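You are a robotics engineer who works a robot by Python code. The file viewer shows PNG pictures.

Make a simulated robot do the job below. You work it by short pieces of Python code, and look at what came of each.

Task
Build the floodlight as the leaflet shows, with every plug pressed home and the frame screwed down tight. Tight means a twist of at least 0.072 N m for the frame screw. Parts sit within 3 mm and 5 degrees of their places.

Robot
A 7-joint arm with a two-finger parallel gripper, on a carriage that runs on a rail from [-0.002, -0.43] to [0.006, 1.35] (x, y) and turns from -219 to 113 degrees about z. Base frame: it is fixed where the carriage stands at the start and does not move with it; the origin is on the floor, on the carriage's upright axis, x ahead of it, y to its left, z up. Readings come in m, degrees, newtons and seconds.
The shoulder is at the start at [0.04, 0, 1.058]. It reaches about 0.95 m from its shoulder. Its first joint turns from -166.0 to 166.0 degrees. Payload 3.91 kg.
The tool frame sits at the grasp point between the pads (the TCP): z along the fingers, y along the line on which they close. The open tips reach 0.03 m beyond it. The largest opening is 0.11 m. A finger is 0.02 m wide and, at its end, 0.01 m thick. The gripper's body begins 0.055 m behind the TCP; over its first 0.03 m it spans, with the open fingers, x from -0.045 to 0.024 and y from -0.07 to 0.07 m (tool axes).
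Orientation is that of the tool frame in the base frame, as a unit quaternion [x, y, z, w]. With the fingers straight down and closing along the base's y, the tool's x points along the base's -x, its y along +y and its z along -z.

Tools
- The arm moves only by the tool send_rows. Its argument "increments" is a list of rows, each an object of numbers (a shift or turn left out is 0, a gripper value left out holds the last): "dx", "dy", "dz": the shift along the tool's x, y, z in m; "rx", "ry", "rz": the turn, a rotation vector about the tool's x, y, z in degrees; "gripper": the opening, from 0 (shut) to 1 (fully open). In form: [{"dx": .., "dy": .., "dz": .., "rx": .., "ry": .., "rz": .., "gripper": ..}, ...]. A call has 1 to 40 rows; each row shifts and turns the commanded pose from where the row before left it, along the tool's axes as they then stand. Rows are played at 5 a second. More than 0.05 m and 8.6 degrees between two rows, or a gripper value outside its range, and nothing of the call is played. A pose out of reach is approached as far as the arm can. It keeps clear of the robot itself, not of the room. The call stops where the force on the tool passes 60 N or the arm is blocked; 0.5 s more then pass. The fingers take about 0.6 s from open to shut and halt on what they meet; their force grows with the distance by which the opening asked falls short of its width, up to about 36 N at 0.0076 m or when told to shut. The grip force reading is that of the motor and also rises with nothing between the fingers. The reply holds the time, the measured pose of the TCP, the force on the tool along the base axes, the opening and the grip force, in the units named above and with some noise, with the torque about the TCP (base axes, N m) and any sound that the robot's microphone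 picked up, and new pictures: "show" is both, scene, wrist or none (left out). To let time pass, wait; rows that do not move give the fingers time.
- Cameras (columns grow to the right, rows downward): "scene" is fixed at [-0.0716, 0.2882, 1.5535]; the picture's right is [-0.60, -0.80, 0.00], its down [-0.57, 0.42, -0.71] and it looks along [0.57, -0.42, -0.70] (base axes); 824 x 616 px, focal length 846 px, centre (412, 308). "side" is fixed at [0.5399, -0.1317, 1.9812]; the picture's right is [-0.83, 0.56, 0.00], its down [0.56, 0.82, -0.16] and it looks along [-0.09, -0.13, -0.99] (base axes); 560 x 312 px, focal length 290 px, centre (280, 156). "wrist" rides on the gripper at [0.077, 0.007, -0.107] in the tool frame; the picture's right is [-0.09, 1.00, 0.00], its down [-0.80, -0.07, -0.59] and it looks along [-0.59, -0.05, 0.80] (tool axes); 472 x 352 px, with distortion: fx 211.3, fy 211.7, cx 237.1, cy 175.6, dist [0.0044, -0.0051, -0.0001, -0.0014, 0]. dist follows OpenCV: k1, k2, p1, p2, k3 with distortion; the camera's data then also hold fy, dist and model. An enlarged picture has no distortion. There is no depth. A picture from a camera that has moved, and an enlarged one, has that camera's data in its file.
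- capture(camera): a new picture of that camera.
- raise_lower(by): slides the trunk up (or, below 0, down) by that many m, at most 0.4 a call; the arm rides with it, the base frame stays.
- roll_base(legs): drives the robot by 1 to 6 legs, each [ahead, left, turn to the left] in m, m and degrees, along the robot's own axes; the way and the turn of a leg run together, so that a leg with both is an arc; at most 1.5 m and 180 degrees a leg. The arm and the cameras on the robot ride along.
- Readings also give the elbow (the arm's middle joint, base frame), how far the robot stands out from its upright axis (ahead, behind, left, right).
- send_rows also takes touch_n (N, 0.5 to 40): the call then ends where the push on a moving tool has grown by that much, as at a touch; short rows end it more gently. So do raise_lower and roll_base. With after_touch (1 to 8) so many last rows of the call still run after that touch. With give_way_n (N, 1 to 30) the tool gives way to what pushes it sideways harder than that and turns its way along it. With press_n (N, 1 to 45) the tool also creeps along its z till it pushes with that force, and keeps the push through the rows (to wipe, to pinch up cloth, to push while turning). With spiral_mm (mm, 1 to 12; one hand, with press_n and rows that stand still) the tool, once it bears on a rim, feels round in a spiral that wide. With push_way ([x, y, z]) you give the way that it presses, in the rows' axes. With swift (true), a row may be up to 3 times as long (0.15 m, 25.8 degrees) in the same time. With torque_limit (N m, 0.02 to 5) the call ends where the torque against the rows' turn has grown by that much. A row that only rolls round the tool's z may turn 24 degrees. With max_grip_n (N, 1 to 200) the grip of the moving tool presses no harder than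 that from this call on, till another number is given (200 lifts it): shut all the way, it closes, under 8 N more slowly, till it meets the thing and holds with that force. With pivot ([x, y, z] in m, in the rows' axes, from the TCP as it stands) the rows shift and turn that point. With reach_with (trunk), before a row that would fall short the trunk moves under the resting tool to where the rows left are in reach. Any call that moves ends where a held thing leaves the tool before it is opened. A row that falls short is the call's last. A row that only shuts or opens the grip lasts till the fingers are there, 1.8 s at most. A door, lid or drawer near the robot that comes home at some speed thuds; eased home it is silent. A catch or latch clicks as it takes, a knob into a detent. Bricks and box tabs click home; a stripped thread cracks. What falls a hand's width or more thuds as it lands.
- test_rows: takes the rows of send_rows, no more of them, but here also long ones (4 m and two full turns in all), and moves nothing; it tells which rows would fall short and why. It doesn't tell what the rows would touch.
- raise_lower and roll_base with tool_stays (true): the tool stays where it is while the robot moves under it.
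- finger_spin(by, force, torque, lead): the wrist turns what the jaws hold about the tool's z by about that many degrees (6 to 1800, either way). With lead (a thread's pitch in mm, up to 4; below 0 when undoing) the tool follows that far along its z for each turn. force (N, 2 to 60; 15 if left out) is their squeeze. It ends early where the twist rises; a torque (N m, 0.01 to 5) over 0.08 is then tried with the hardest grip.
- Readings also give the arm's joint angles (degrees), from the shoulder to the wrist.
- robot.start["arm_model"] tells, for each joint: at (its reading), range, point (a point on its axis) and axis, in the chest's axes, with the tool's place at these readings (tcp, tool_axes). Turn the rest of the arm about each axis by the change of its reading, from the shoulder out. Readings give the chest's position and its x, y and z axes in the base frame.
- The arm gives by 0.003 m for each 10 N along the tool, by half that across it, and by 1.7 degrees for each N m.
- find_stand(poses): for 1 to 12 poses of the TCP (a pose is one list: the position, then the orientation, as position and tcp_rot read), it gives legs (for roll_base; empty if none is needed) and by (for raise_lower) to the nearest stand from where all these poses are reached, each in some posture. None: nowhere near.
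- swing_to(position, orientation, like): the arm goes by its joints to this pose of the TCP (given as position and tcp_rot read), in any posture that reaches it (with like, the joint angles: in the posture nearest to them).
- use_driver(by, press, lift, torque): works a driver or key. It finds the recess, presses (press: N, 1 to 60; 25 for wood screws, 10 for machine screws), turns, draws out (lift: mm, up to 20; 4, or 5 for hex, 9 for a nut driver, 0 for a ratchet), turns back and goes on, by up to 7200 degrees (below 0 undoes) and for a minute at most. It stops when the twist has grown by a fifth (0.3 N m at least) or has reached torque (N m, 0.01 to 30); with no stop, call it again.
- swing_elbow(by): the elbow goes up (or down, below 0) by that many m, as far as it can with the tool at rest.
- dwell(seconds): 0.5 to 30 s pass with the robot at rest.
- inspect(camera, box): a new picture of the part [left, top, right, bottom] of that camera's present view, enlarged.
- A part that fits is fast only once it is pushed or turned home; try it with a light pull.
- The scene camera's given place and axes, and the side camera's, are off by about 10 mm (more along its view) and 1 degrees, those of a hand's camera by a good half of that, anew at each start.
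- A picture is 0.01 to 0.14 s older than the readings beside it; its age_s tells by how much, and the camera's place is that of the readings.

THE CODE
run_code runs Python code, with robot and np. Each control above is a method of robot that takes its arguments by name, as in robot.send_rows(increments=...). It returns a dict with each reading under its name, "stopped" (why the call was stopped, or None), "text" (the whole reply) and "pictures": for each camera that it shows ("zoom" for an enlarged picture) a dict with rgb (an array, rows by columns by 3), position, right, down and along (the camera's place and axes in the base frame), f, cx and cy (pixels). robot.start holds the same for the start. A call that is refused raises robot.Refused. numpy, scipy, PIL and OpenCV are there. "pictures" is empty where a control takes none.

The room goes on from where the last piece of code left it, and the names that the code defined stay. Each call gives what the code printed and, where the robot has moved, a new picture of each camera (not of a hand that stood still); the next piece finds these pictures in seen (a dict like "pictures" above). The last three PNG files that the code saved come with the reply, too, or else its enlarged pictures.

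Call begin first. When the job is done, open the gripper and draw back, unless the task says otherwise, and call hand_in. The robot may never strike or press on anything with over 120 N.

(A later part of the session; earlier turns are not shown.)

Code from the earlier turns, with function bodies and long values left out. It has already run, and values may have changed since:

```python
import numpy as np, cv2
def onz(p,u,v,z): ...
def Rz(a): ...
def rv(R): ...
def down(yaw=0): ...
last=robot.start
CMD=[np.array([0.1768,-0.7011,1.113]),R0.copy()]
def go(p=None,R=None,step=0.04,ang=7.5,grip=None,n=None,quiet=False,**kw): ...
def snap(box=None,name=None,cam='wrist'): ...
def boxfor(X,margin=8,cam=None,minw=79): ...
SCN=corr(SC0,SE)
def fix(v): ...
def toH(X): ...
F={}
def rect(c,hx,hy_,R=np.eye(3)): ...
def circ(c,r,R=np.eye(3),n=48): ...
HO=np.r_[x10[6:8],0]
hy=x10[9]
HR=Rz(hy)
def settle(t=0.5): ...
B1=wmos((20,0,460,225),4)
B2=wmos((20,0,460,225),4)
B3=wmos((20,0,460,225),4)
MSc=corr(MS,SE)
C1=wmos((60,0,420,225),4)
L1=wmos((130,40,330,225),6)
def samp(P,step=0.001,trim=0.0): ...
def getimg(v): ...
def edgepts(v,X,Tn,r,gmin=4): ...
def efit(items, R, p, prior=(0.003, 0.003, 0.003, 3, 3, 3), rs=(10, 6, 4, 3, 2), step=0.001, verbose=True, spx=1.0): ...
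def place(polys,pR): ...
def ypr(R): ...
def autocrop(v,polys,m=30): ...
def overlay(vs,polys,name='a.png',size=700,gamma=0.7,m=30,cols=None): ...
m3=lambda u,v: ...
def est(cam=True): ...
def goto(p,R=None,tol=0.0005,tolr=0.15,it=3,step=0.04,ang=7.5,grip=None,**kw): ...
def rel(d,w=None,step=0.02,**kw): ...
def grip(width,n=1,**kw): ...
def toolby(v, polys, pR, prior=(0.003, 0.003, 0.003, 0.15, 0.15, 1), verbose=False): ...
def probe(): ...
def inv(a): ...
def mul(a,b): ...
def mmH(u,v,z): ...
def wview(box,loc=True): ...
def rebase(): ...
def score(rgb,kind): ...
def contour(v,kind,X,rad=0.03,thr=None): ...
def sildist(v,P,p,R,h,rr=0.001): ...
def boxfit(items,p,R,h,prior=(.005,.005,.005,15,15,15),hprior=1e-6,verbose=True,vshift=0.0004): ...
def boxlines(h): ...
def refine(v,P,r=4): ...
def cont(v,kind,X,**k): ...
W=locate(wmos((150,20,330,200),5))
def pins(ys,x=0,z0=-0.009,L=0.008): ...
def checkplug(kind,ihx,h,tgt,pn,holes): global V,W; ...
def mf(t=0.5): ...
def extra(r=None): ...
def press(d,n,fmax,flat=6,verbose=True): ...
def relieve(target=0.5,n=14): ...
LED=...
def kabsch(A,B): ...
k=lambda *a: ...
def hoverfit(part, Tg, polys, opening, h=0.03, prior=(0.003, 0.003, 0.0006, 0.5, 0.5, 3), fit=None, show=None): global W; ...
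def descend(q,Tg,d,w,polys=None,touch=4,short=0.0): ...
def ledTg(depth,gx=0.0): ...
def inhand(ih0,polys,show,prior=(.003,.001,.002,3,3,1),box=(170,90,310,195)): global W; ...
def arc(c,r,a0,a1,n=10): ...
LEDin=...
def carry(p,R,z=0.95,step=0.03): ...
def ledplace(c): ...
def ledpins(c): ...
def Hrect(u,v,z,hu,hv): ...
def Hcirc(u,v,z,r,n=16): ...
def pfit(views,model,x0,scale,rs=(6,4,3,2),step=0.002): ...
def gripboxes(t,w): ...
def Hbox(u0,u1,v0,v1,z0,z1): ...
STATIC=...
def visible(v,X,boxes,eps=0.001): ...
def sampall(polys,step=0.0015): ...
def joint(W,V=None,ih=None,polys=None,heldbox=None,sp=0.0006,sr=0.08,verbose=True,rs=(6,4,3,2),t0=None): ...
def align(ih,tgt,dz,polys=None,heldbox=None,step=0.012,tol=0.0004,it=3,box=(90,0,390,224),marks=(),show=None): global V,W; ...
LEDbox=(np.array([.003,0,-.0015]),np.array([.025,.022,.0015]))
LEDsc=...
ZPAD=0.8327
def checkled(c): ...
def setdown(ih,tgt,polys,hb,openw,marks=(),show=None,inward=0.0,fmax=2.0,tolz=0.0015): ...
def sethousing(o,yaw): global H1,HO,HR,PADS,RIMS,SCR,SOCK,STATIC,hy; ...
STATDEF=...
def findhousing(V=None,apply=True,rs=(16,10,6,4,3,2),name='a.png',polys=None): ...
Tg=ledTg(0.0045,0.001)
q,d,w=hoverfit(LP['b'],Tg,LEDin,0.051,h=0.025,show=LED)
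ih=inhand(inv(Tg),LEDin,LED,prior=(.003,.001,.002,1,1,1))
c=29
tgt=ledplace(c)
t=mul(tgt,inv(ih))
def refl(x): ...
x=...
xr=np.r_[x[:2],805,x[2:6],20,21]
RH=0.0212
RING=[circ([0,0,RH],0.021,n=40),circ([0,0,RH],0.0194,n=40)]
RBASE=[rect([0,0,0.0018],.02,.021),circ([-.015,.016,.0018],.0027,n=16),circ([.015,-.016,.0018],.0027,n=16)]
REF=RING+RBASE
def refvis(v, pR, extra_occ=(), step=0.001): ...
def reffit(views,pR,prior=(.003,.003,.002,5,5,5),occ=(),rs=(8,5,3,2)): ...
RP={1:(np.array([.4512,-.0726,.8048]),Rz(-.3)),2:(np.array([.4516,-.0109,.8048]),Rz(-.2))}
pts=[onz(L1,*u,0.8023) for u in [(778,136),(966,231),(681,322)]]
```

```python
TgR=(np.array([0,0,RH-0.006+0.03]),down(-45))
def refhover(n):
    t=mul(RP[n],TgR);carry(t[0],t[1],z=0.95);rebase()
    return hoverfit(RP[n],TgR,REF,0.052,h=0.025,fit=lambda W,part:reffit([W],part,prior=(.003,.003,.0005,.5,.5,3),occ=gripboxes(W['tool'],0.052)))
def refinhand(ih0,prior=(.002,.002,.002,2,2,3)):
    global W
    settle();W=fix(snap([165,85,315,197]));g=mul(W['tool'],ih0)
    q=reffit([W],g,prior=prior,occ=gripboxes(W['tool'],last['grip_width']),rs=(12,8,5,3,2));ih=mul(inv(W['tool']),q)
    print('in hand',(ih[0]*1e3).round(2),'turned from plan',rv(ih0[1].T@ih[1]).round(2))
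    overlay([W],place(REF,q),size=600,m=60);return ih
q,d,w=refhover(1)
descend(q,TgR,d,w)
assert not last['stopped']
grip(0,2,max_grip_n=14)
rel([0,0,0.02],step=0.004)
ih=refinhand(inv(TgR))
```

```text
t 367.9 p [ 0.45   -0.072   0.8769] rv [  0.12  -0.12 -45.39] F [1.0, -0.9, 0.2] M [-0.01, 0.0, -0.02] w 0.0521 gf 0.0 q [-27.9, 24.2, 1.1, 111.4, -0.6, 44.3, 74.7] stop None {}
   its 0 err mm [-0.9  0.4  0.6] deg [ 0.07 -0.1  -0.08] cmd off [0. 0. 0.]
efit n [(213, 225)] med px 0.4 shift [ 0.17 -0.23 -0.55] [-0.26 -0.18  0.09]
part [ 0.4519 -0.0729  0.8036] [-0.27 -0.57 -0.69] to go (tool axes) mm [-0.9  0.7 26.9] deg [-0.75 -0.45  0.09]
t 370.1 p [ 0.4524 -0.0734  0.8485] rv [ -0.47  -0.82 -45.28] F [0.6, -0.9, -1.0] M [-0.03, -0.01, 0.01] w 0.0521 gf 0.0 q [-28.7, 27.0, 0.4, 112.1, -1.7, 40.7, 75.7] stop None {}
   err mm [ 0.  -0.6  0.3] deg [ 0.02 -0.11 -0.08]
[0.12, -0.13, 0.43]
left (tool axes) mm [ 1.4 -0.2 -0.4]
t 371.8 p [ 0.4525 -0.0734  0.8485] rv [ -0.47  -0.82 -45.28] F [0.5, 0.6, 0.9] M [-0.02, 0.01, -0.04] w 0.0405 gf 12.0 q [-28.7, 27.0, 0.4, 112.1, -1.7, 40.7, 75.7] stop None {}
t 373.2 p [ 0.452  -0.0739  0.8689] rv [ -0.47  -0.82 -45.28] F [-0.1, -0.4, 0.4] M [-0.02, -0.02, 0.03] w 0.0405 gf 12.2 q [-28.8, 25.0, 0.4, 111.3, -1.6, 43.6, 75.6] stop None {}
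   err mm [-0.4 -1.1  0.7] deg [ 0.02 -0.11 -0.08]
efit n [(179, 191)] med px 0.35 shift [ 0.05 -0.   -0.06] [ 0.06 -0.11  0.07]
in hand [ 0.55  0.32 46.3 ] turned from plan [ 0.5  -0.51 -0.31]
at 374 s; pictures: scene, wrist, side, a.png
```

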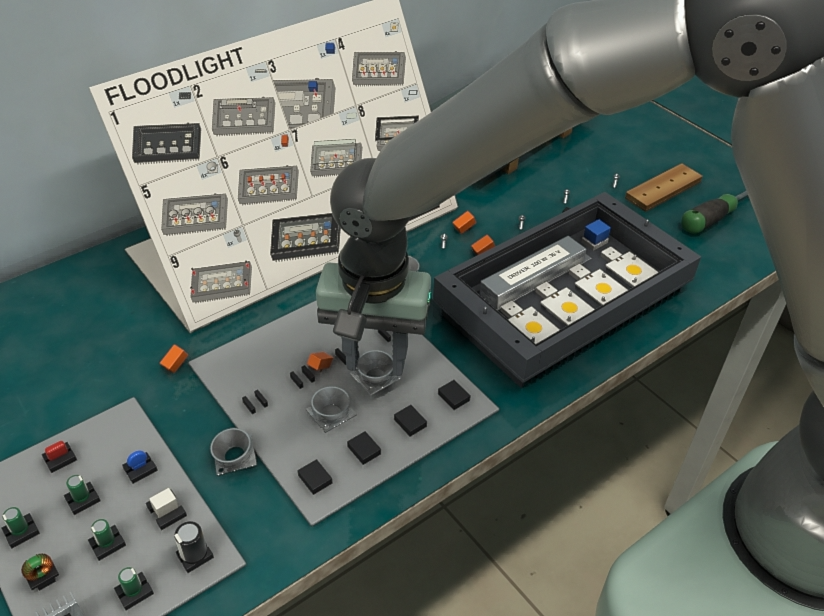

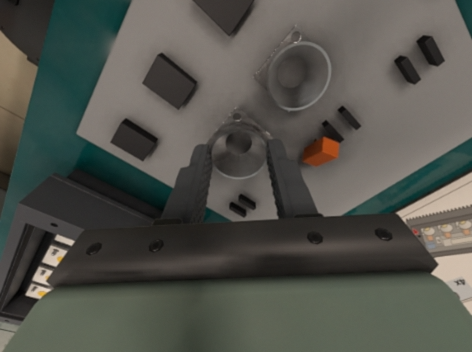

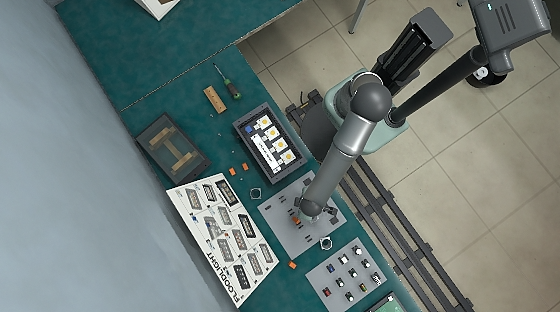

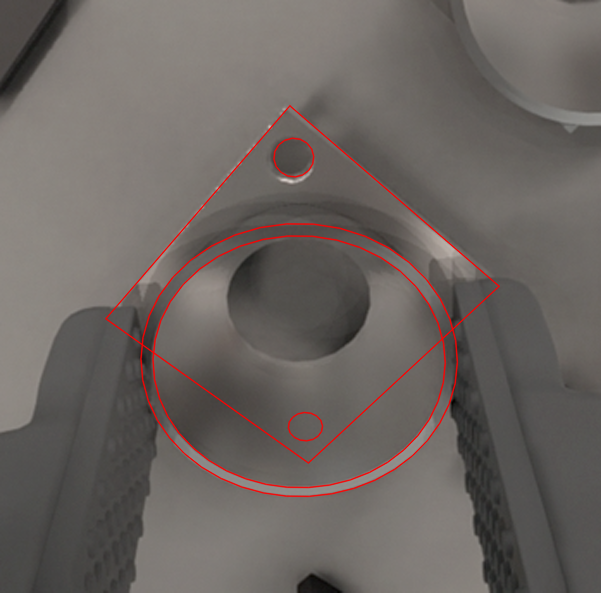

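```python
REFbox=(np.array([0,0,.0106]),np.array([.021,.021,.0106]))
def refplace(c): return (mmH(-40,c,ZPAD+0.003),HR)
def refto(c,ih):
    tgt=refplace(c);t=mul(tgt,inv(ih))
    carry(t[0],t[1],step=0.025);go(t[0]+[0,0,0.03],step=0.02,quiet=True)
    ih=refinhand(ih,prior=(.001,.001,.001,1,1,1))
    sc_=refvis(SCN,(tgt[0]+[0,0,.01],tgt[1]))
    g=align(ih,tgt,0.0095,sc_,REFbox,tol=0.0006,it=3,marks=ledpins(c),show=REF)
    return ih,tgt,sc_
c=-87;ih,tgt,sc_=refto(c,ih)
```

```text
efit n [(182, 191)] med px 0.3 shift [-0.09 -0.02  0.07] [-0.2   0.24  0.17]
in hand [ 0.61 -0.18 46.1 ] turned from plan [-0.75  0.78  1.04]
  joint n 383 185 med 0.36 dev [ 0.36  0.17 -0.08] [-0.   -0.01  0.01]
  part off mm [-0.81 -0.2  22.24] deg [-1.01  0.47  0.89]
  joint n 285 180 med 0.37 dev [ 0.19  0.51 -0.  ] [ 0.01 -0.    0.01]
  part off mm [ 0.61  0.2  -0.57] deg [ 0.21  0.13 -0.02]
  joint n 288 184 med 0.38 dev [0.11 0.49 0.09] [ 0.01 -0.01  0.  ]
  part off mm [0.69 0.19 0.5 ] deg [0.21 0.19 0.04]
  joint n 286 184 med 0.4 dev [ 0.07 -0.03  0.29] [-0.    0.    0.01]
  part off mm [-0.86  0.05  0.53] deg [0.23 0.13 0.01]
at 384 s; pictures: scene, wrist, side, a.png, b.png
```

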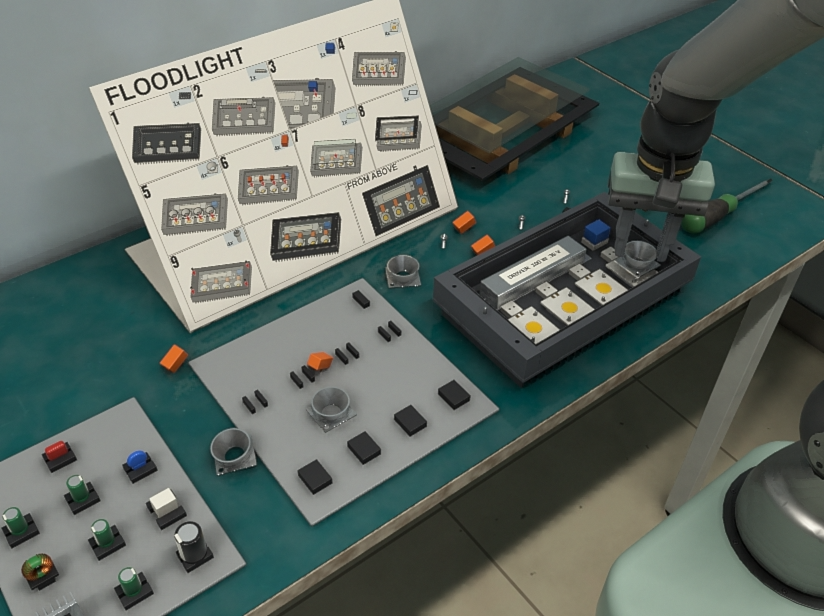

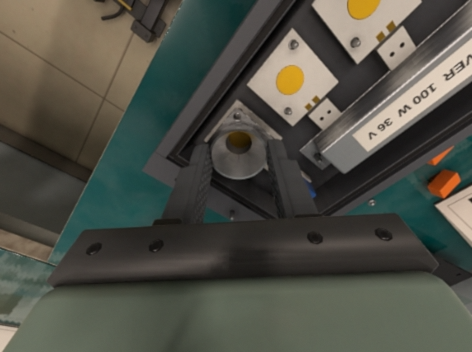

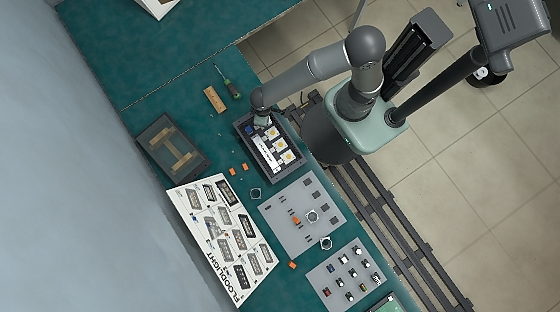

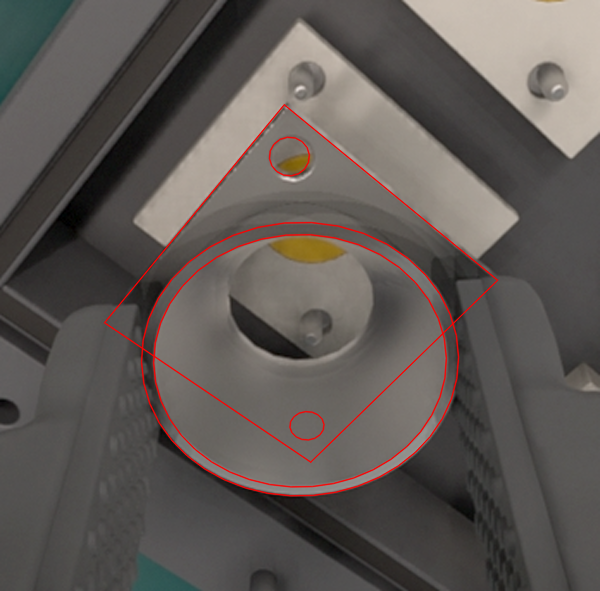

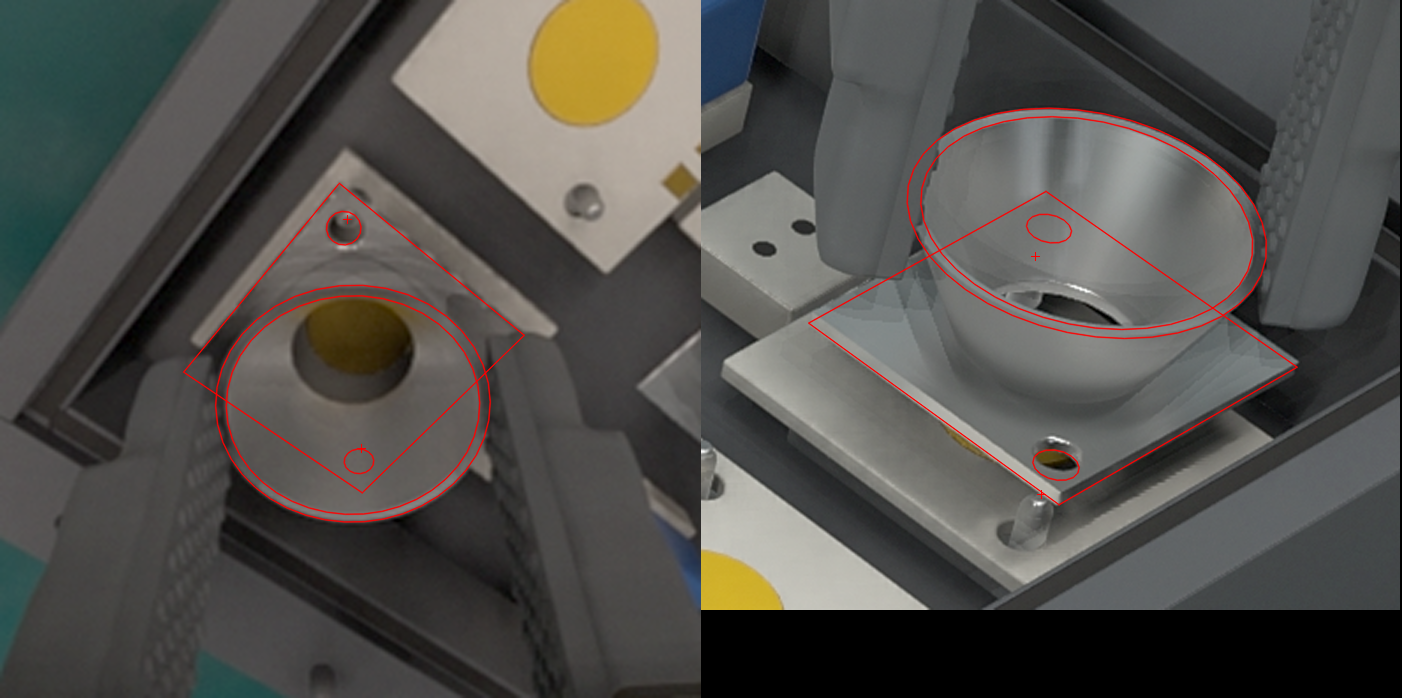

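```python
RH=0.020;RT=0.002
RING=[circ([0,0,RH],0.021,n=40),circ([0,0,RH],0.0194,n=40)]
RBASE=[rect([0,0,RT],.02,.021),circ([-.015,.016,RT],.0027,n=16),circ([.015,-.016,RT],.0027,n=16)];REF=RING+RBASE
def refvis(v,pR,extra_occ=(),step=0.001):
    o=(np.array(v['position'])-pR[0])@pR[1]
    X,Tn=sampall(RBASE[:1],step);n=np.c_[Tn[:,1],-Tn[:,0],0*Tn[:,0]];n*=np.sign((n*X).sum(1))[:,None]
    X[((o-X)*n).sum(1)>0,2]=0.0002
    for h,c in zip(RBASE[1:],[(-.015,.016,RT),(.015,-.016,RT)]):
        a,b=sampall([h],step);k=(((a-c)[:,:2]*(o-a)[:,:2]).sum(1)>0);X=np.vstack([X,a[k]]);Tn=np.vstack([Tn,b[k]])
    ok=np.ones(len(X),bool)
    for z in np.linspace(0.004,RH,10):
        P=X+(o-X)*((z-X[:,2])/(o[2]-X[:,2]))[:,None];ok&=np.linalg.norm(P[:,:2],axis=1)>0.0135+(0.0223-0.0135)*z/RH
    X2,T2=sampall(RING,step);X=np.vstack([X[ok],X2]);Tn=np.vstack([Tn[ok],T2])
    if len(extra_occ): k=visible(v,X@pR[1].T+pR[0],extra_occ);X,Tn=X[k],Tn[k]
    return [np.array([x-t*step/2,x+t*step/2]) for x,t in zip(X,Tn)]
TgR=(np.array([0,0,RH-0.006+0.03]),down(-45));REFbox=(np.array([0,0,.01]),np.array([.021,.021,.01]))
for n in RP: RP[n]=(RP[n][0]+[0,0,0.001 if n in(3,4) else 0],RP[n][1])
RP[4]=(RP[4][0],Rz(-30.3))
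ih=refinhand((ih[0]-[0,0,0.0012],inv(TgR)[1]),prior=(.001,.001,.001,1,1,1))
sc_=refvis(SCN,(tgt[0]+[0,0,.01],tgt[1]))
g=align(ih,tgt,0.0095,sc_,REFbox,tol=0.0006,it=2,marks=ledpins(c),show=REF)
```

```text
efit n [(176, 183)] med px 0.28 shift [-0.02 -0.02 -0.01] [-0.08  0.1   0.06]
in hand [ 0.62 -0.26 44.95] turned from plan [-0.3   0.5   0.41]
  joint n 286 178 med 0.3 dev [ 0.05 -0.06  0.34] [ 0.01 -0.    0.01]
  part off mm [-0.95 -0.03  1.74] deg [ 0.2   0.36 -0.31]
  joint n 281 182 med 0.31 dev [0.48 0.02 0.55] [ 0.02 -0.01  0.  ]
  part off mm [ 0.75 -0.04 -0.3 ] deg [-0.12  0.01  0.19]
  joint n 281 182 med 0.31 dev [0.46 0.02 0.57] [ 0.02 -0.01  0.  ]
  part off mm [ 0.74 -0.03 -0.28] deg [-0.12  0.01  0.19]
at 386 s; pictures: scene, wrist, side, a.png, b.png
```

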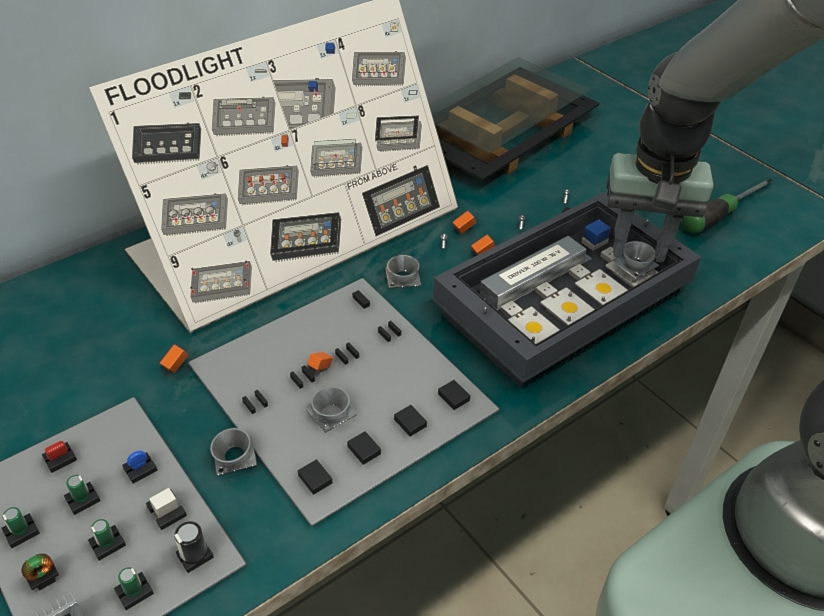

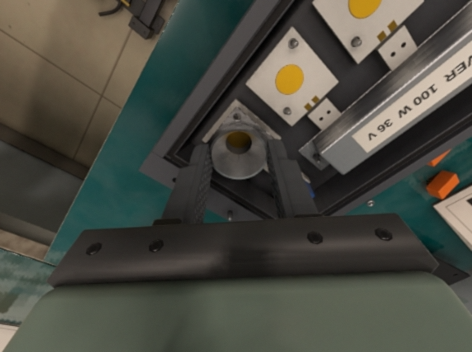

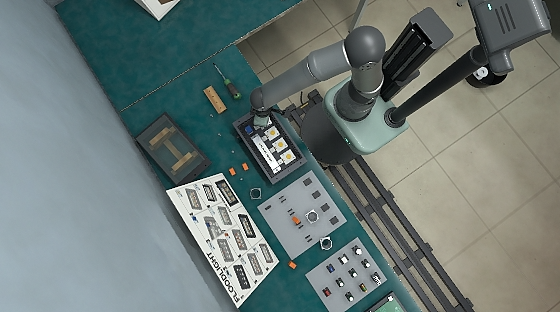

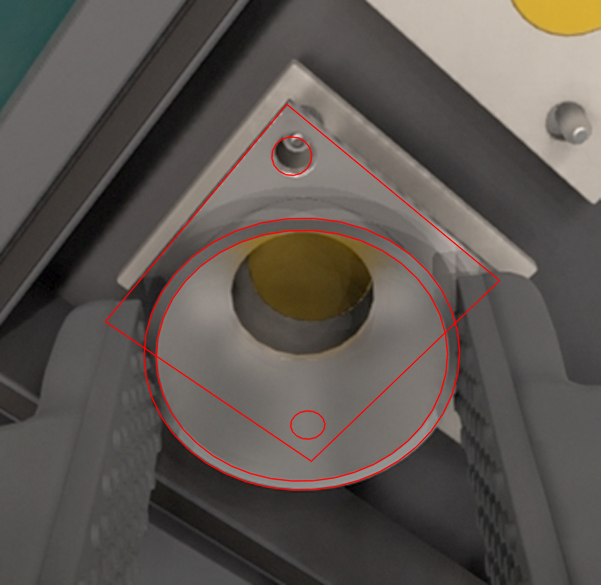

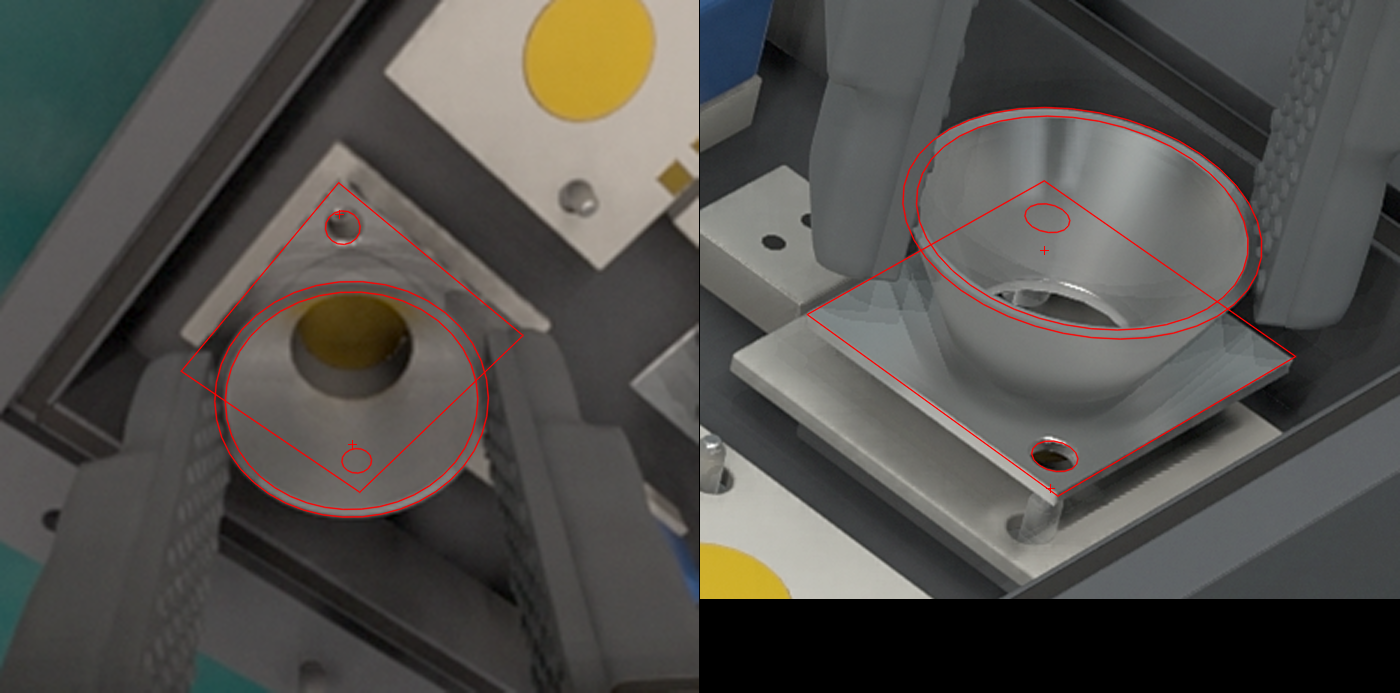

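```python
rel([-0.0003,0,0],quiet=True)
ok=setdown(ih,tgt,sc_,REFbox,0.047,ledpins(c),REF,fmax=1.5)
def checkref(c):
    V=fix(snap(boxfor(refplace(c)[0][None],25,SCN,138),cam='scene'))
    q=reffit([V],refplace(c),prior=(.002,.002,.0004,.7,.7,3),occ=STATIC+gripboxes(est(False),last['grip_width']));print('reflector at',(toH(q[0])*1e3).round(1),ypr(HR.T@q[1]))
    overlay([V],place(REF,q),'c.png',size=500)
if ok: checkref(c)
```

```text
0 [ 393.8 -437.   887.9] [-0.  -0.1 -0.4] [0.03, 0.04, 0.02] 
1 [ 393.3 -437.   886.8] [-0.  -0.1 -0.1] [0.03, -0.02, 0.0] 
2 [ 393.1 -436.4  884.9] [ 0.4  0.3 -0.2] [-0.01, 0.02, 0.01] 
3 [ 394.3 -436.1  883.1] [ 0.4 -0.9  0.2] [-0.05, -0.01, -0.04] 
4 [ 394.1 -436.4  882.4] [-0.4  0.1 -0.1] [-0.01, 0.02, 0.01] 
5 [ 392.9 -436.8  880.3] [-0.   0.1 -0.6] [0.01, 0.03, 0.0] 
6 [ 392.9 -436.6  879.6] [ 0.4 -0.2  2.3] [-0.03, 0.03, -0.01] 
  joint n 263 172 med 0.47 dev [-0.45 -0.12  0.48] [ 0.01 -0.   -0.01]
  part off mm [-0.87 -0.24 -0.46] deg [-0.21  0.03  0.25]
t 395.8 p [ 0.3945 -0.436   0.8811] rv [  0.35  -0.35 -45.64] F [-0.7, 0.0, 0.0] M [-0.02, 0.02, -0.02] w 0.0475 gf 0.0 q [5.5, 13.7, -17.4, 128.0, 6.9, 38.8, 17.8] stop None {}
[-0.19 -0.02 -0.12]
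[0.53 0.27 0.08]
[-0.29  0.05  0.36]
efit n [(204, 231)] med px 0.26 shift [ 0.    0.01 -0.  ] [-0.02 -0.04 -0.01]
reflector at [-40.4 -86.3 835.6] [ 0.16 -0.07 -0.01]
at 400 s; pictures: scene, wrist, side, b.png, c.png
```

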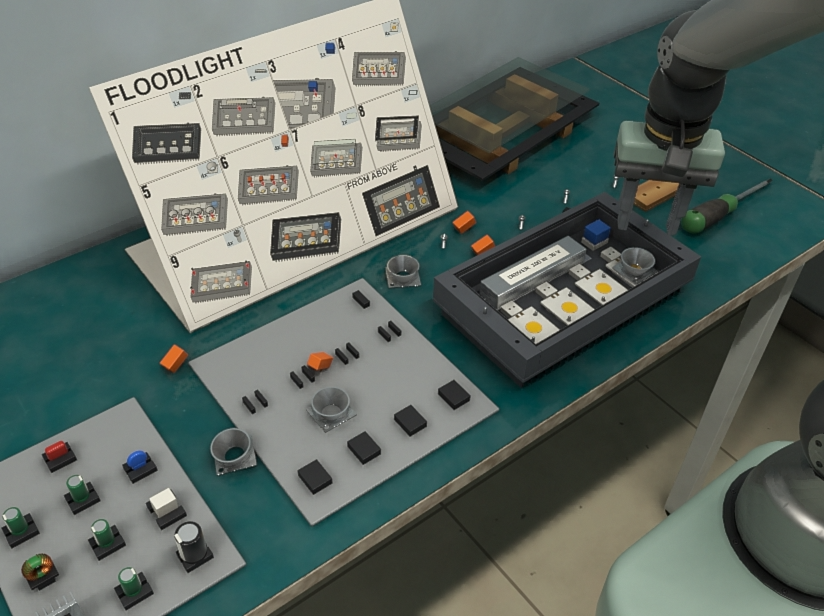

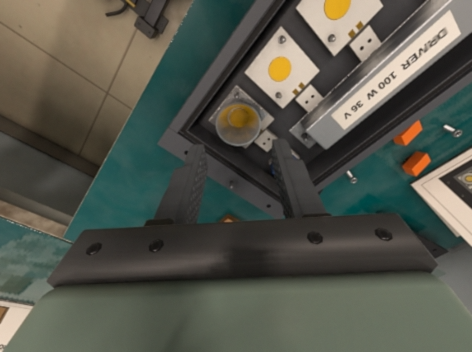

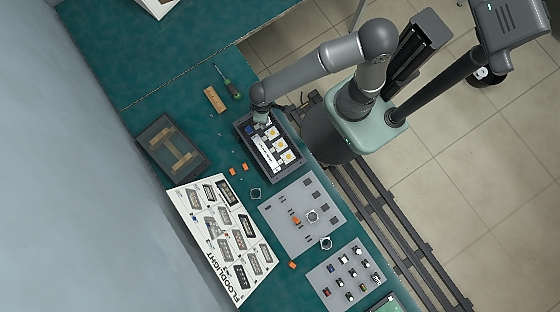

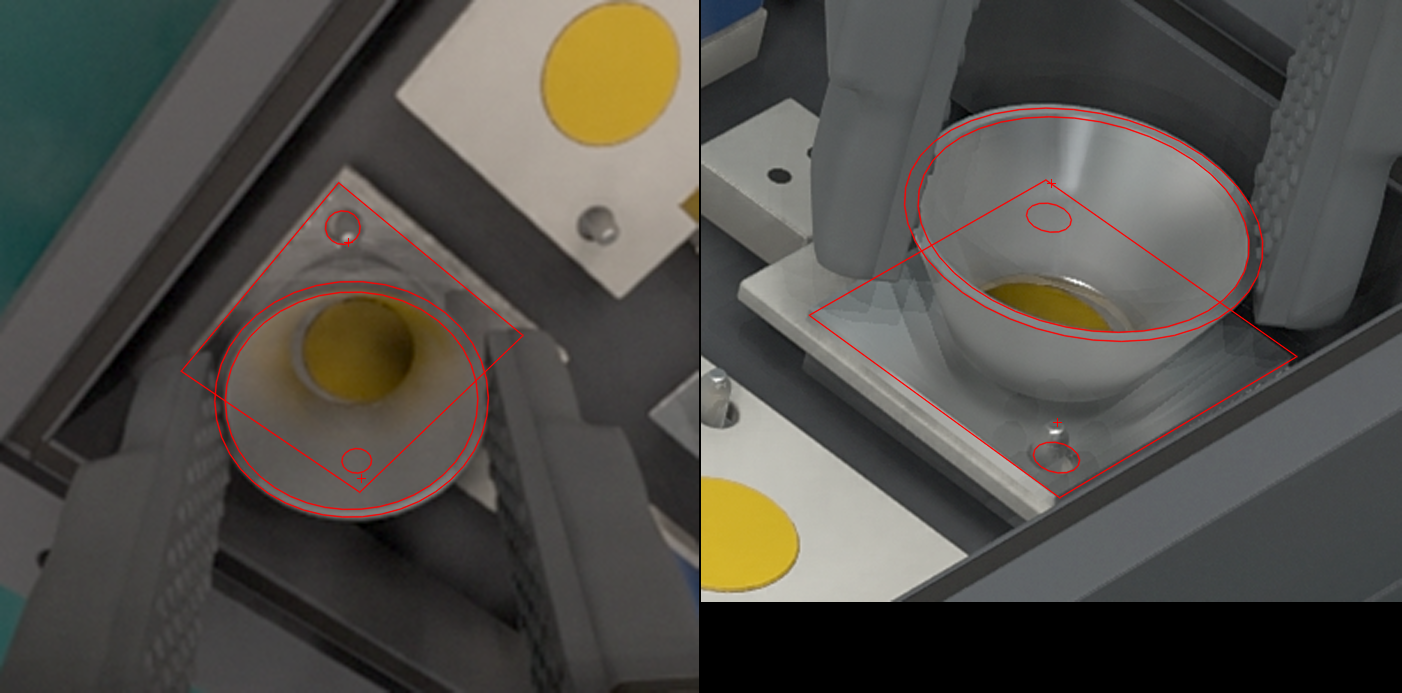

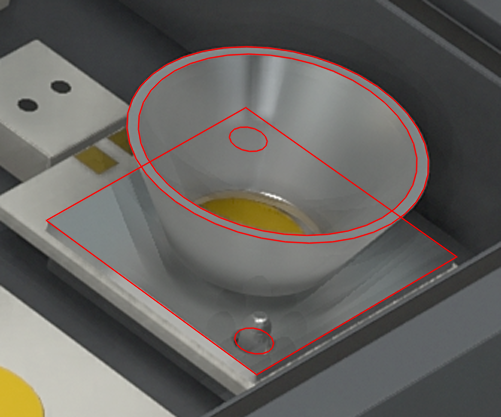

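```python
def refpick(n):
    q,d,w=refhover(n)
    assert np.abs((CMD[1].T@d)[:2]).max()<0.004
    descend(q,TgR,d,w)
    assert not last['stopped']
    grip(0,2,max_grip_n=14)
    assert 0.039<last['grip_width']<0.043
    rel([0,0,0.02],step=0.004)
    return refinhand(inv(TgR))
STATDEF.append((-58,-22,-105,-69,.836,.856));sethousing(HO,hy)
ih=refpick(2);c=-29;ih,tgt,sc_=refto(c,ih)
```

```text
t 408.2 p [ 0.4523 -0.0114  0.8739] rv [  0.12   0.24 -45.18] F [-0.7, -0.7, -0.2] M [0.03, 0.02, 0.0] w 0.0523 gf 0.0 q [-32.0, 28.4, 3.6, 104.5, -2.0, 47.2, 81.7] stop None {}
   its 1 err mm [0.3 0.1 0. ] deg [0.18 0.17 0.02] cmd off [-0.4  1.2 -1.2]
efit n [(202, 217)] med px 0.33 shift [ 0.13 -0.13 -0.26] [-0.14 -0.19 -0.15]
part [ 0.4525 -0.011   0.8041] [-0.74 -0.45 -0.21] to go (tool axes) mm [-0.3  0.  25.9] deg [-0.42 -0.61 -0.53]
t 410.1 p [ 0.4508 -0.0112  0.8473] rv [ -0.24  -0.82 -45.64] F [0.3, -0.5, 0.3] M [0.01, 0.01, -0.03] w 0.0523 gf 0.1 q [-33.1, 30.7, 2.7, 105.7, -3.1, 43.4, 83.4] stop None {}
   err mm [-0.6 -1.4  0.5] deg [0.04 0.11 0.08]
[-0.02, -0.02, -0.19]
left (tool axes) mm [-0.5  0.4 -0.6]
t 411.8 p [ 0.4507 -0.0111  0.8478] rv [ -0.12  -0.82 -45.64] F [0.0, 0.1, 0.3] M [-0.02, 0.0, 0.0] w 0.0406 gf 11.9 q [-33.1, 30.7, 2.7, 105.8, -3.0, 43.4, 83.4] stop None {}
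t 413.3 p [ 0.4518 -0.0101  0.8682] rv [ -0.12  -0.71 -45.64] F [-0.3, 1.1, -0.2] M [0.02, 0.0, -0.03] w 0.0406 gf 12.7 q [-33.1, 28.8, 2.7, 105.0, -2.8, 46.0, 83.2] stop None {}
   err mm [ 0.4 -0.3  1.4] deg [0.19 0.17 0.08]
efit n [(163, 177)] med px 0.21 shift [-0.01  0.01  0.02] [ 0.02  0.02 -0.01]
in hand [-0.57  0.09 43.55] turned from plan [0.26 0.17 0.86]
efit n [(169, 178)] med px 0.29 shift [ 0.01 -0.15 -0.11] [-0.3   0.12 -0.  ]
in hand [-0.73 -0.29 43.68] turned from plan [-0.77  0.46  0.15]
  joint n 434 170 med 0.31 dev [0.15 0.31 0.73] [ 0.03 -0.03  0.01]
  part off mm [-0.35 -1.15 20.73] deg [-0.74  0.53  0.1 ]
  joint n 307 171 med 0.27 dev [0.61 0.04 0.56] [ 0.02 -0.01 -0.03]
  part off mm [-0.31  0.53  0.65] deg [-0.13  0.08  0.18]
at 422 s; pictures: scene, wrist, side, a.png, b.png
```

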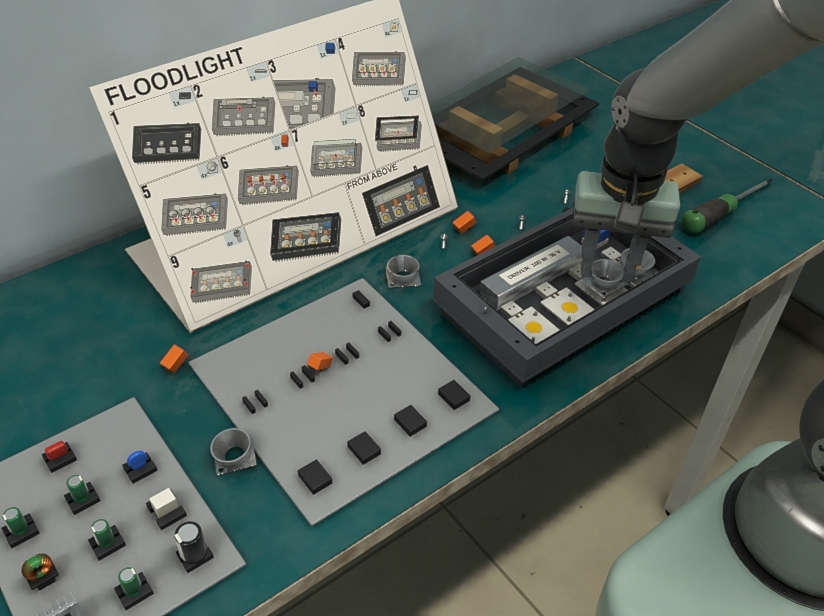

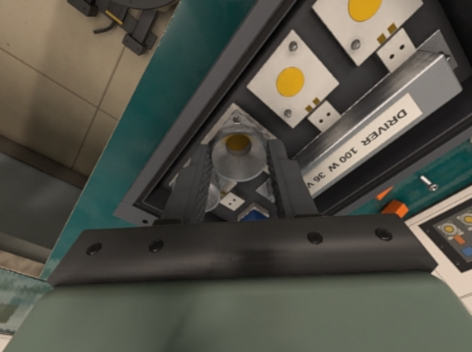

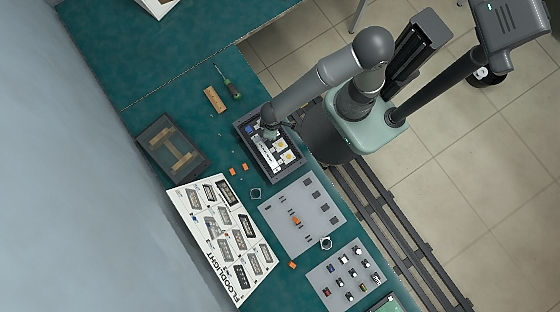

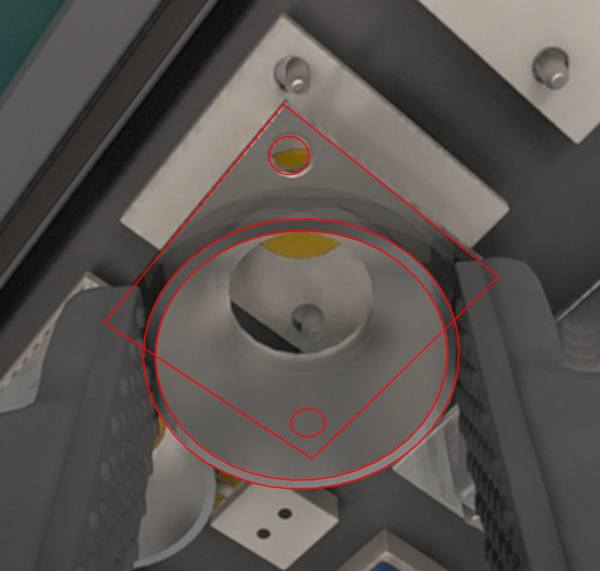

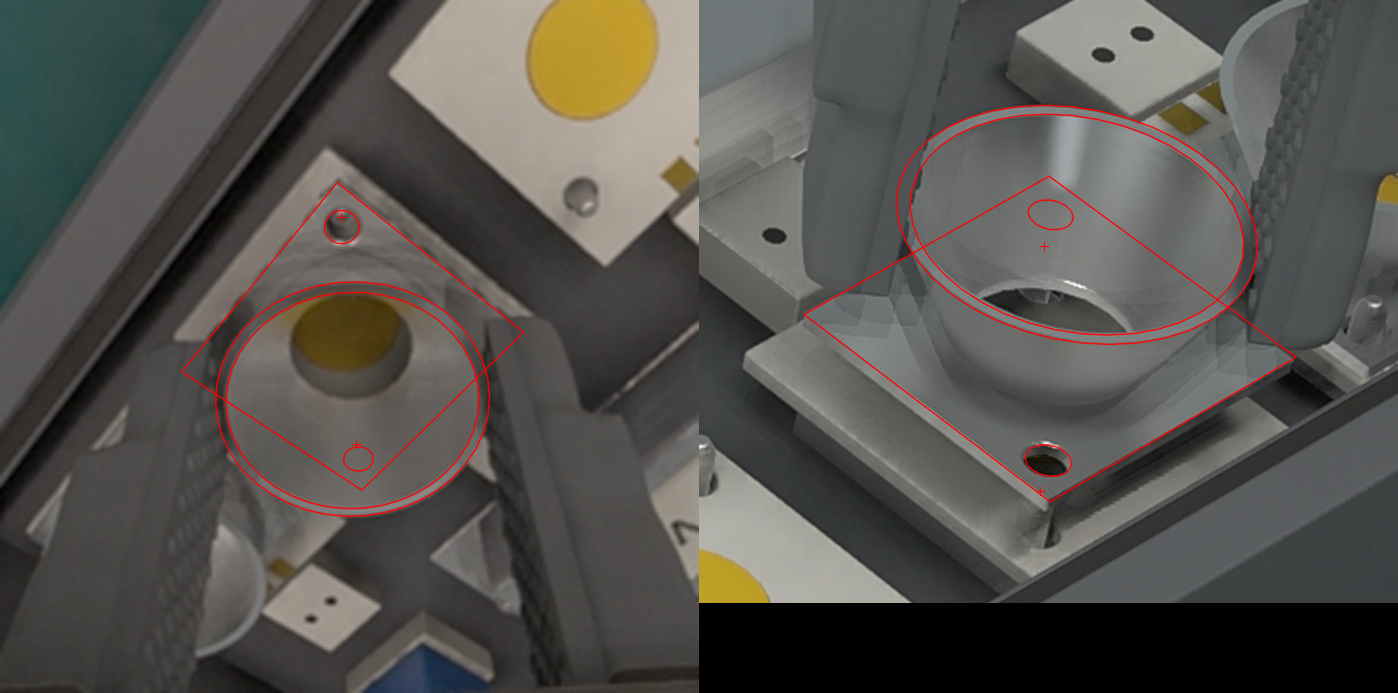

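```python
ok=setdown(ih,tgt,sc_,REFbox,0.047,ledpins(c),REF,fmax=1.5)
assert ok
checkref(c);STATDEF.append((-58,-22,c-18,c+18,.836,.856));sethousing(HO,hy)
ih=refpick(3);c=29;ih,tgt,sc_=refto(c,ih)
```

```text
0 [ 392.9 -377.4  888.2] [ 0.1  0.2 -0.2] [-0.02, 0.02, 0.05] 
1 [ 393.1 -376.3  886.5] [-0.   0.1 -0.6] [0.03, 0.0, -0.01] 
2 [ 393.6 -378.   884.7] [-0.2  0.3  0.3] [0.03, -0.01, 0.01] 
3 [ 394.  -377.7  883.5] [ 0.3 -0.2 -0.1] [0.0, -0.01, 0.01] 
4 [ 393.5 -377.9  881.8] [-0.1 -0.3 -0.2] [-0.04, -0.02, 0.01] 
5 [ 393.5 -377.7  880.1] [-0.2  0.  -0.1] [0.0, 0.02, 0.03] 
6 [ 393.9 -377.2  878.4] [-0.4 -0.6  1.7] [-0.09, 0.1, 0.05] 
  joint n 283 167 med 0.33 dev [0.2  0.06 0.58] [ 0.01 -0.01 -0.01]
  part off mm [ 1.02  0.29 -0.38] deg [-0.24  0.17  0.2 ]
t 430.2 p [ 0.394  -0.3768  0.8791] rv [  0.47  -0.24 -46.31] F [-0.4, -0.1, -0.1] M [-0.01, 0.04, 0.0] w 0.0471 gf 0.1 q [-0.2, 11.7, -14.0, 130.9, 5.2, 37.5, 28.6] stop None {}
[ 0.3  -0.24 -0.01]
[-0.2   0.25 -0.21]
[-0.1  -0.19  0.14]
efit n [(205, 230)] med px 0.15 shift [ 0.55  0.52 -0.01] [0.07 0.04 2.39]
reflector at [-39.1 -28.5 835.7] [-0.13  0.11 -0.19]
t 443.3 p [0.4674 0.1088 0.8728] rv [ -4.86  -2.55 -67.01] F [-0.9, 0.8, 0.4] M [-0.04, -0.01, 0.0] w 0.0525 gf 0.2 q [-43.4, 41.8, 2.1, 80.8, -5.4, 61.6, 114.8] stop None {}
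   its 1 err mm [ 0.9 -0.4 -0.3] deg [0.28 0.41 0.07] cmd off [1.1 1.2 0.1]
efit n [(195, 217)] med px 0.61 shift [ 0.25 -0.29 -0.59] [-0.37 -0.3  -0.14]
part [0.4673 0.1027 0.8022] [-22.26  -2.64  -5.89] to go (tool axes) mm [ 0.9  0.4 25.8] deg [-1.24 -0.73 -0.31]
t 445.4 p [0.4673 0.1085 0.8459] rv [ -5.59  -4.25 -67.46] F [-0.1, -0.3, 0.1] M [-0.01, -0.02, -0.01] w 0.0525 gf 0.0 q [-44.6, 43.9, 1.0, 81.6, -6.5, 59.1, 116.4] stop None {}
   err mm [ 0.1 -0.4 -0.7] deg [ 0.07  0.14 -0.37]
[-0.01, 0.05, -0.22]
left (tool axes) mm [-0.8 -0.  -0.4]
t 447.1 p [0.4673 0.1084 0.8462] rv [ -5.59  -4.25 -67.46] F [-0.1, -0.2, 0.7] M [0.01, -0.01, 0.01] w 0.0401 gf 13.1 q [-44.6, 43.8, 1.0, 81.6, -6.4, 59.1, 116.4] stop None {}
t 448.4 p [0.4675 0.1068 0.8664] rv [ -5.59  -4.25 -67.46] F [-0.5, 0.0, 0.3] M [0.0, 0.0, -0.01] w 0.0401 gf 13.1 q [-44.6, 42.4, 1.0, 80.8, -6.3, 61.4, 116.1] stop None {}
   err mm [ 0.3 -2.1 -0.2] deg [ 0.07  0.14 -0.37]
efit n [(154, 177)] med px 0.29 shift [ 0.06 -0.07 -0.16] [-0.06 -0.08  0.05]
in hand [-1.28  0.03 45.18] turned from plan [-0.62 -0.69  1.43]
efit n [(173, 177)] med px 0.41 shift [-0.05  0.04  0.11] [-0.    0.1  -0.05]
in hand [-1.01 -0.1  44.89] turned from plan [ 0.02  0.38 -0.07]
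  joint n 436 177 med 0.27 dev [ 0.14 -0.13  0.29] [ 0.02 -0.   -0.01]
  part off mm [-2.91 -1.74 20.92] deg [-0.03  0.62 -0.45]
  joint n 332 173 med 0.25 dev [0.25 0.47 0.26] [ 0.02  0.   -0.  ]
  part off mm [ 0.24  1.05 -0.55] deg [ 0.08 -0.09  0.08]
  joint n 332 168 med 0.31 dev [0.44 0.08 0.56] [ 0.01 -0.    0.01]
  part off mm [-0.42  0.25  0.42] deg [ 0.07 -0.04  0.07]
at 458 s; pictures: scene, wrist, side, c.png, a.png, b.png
```

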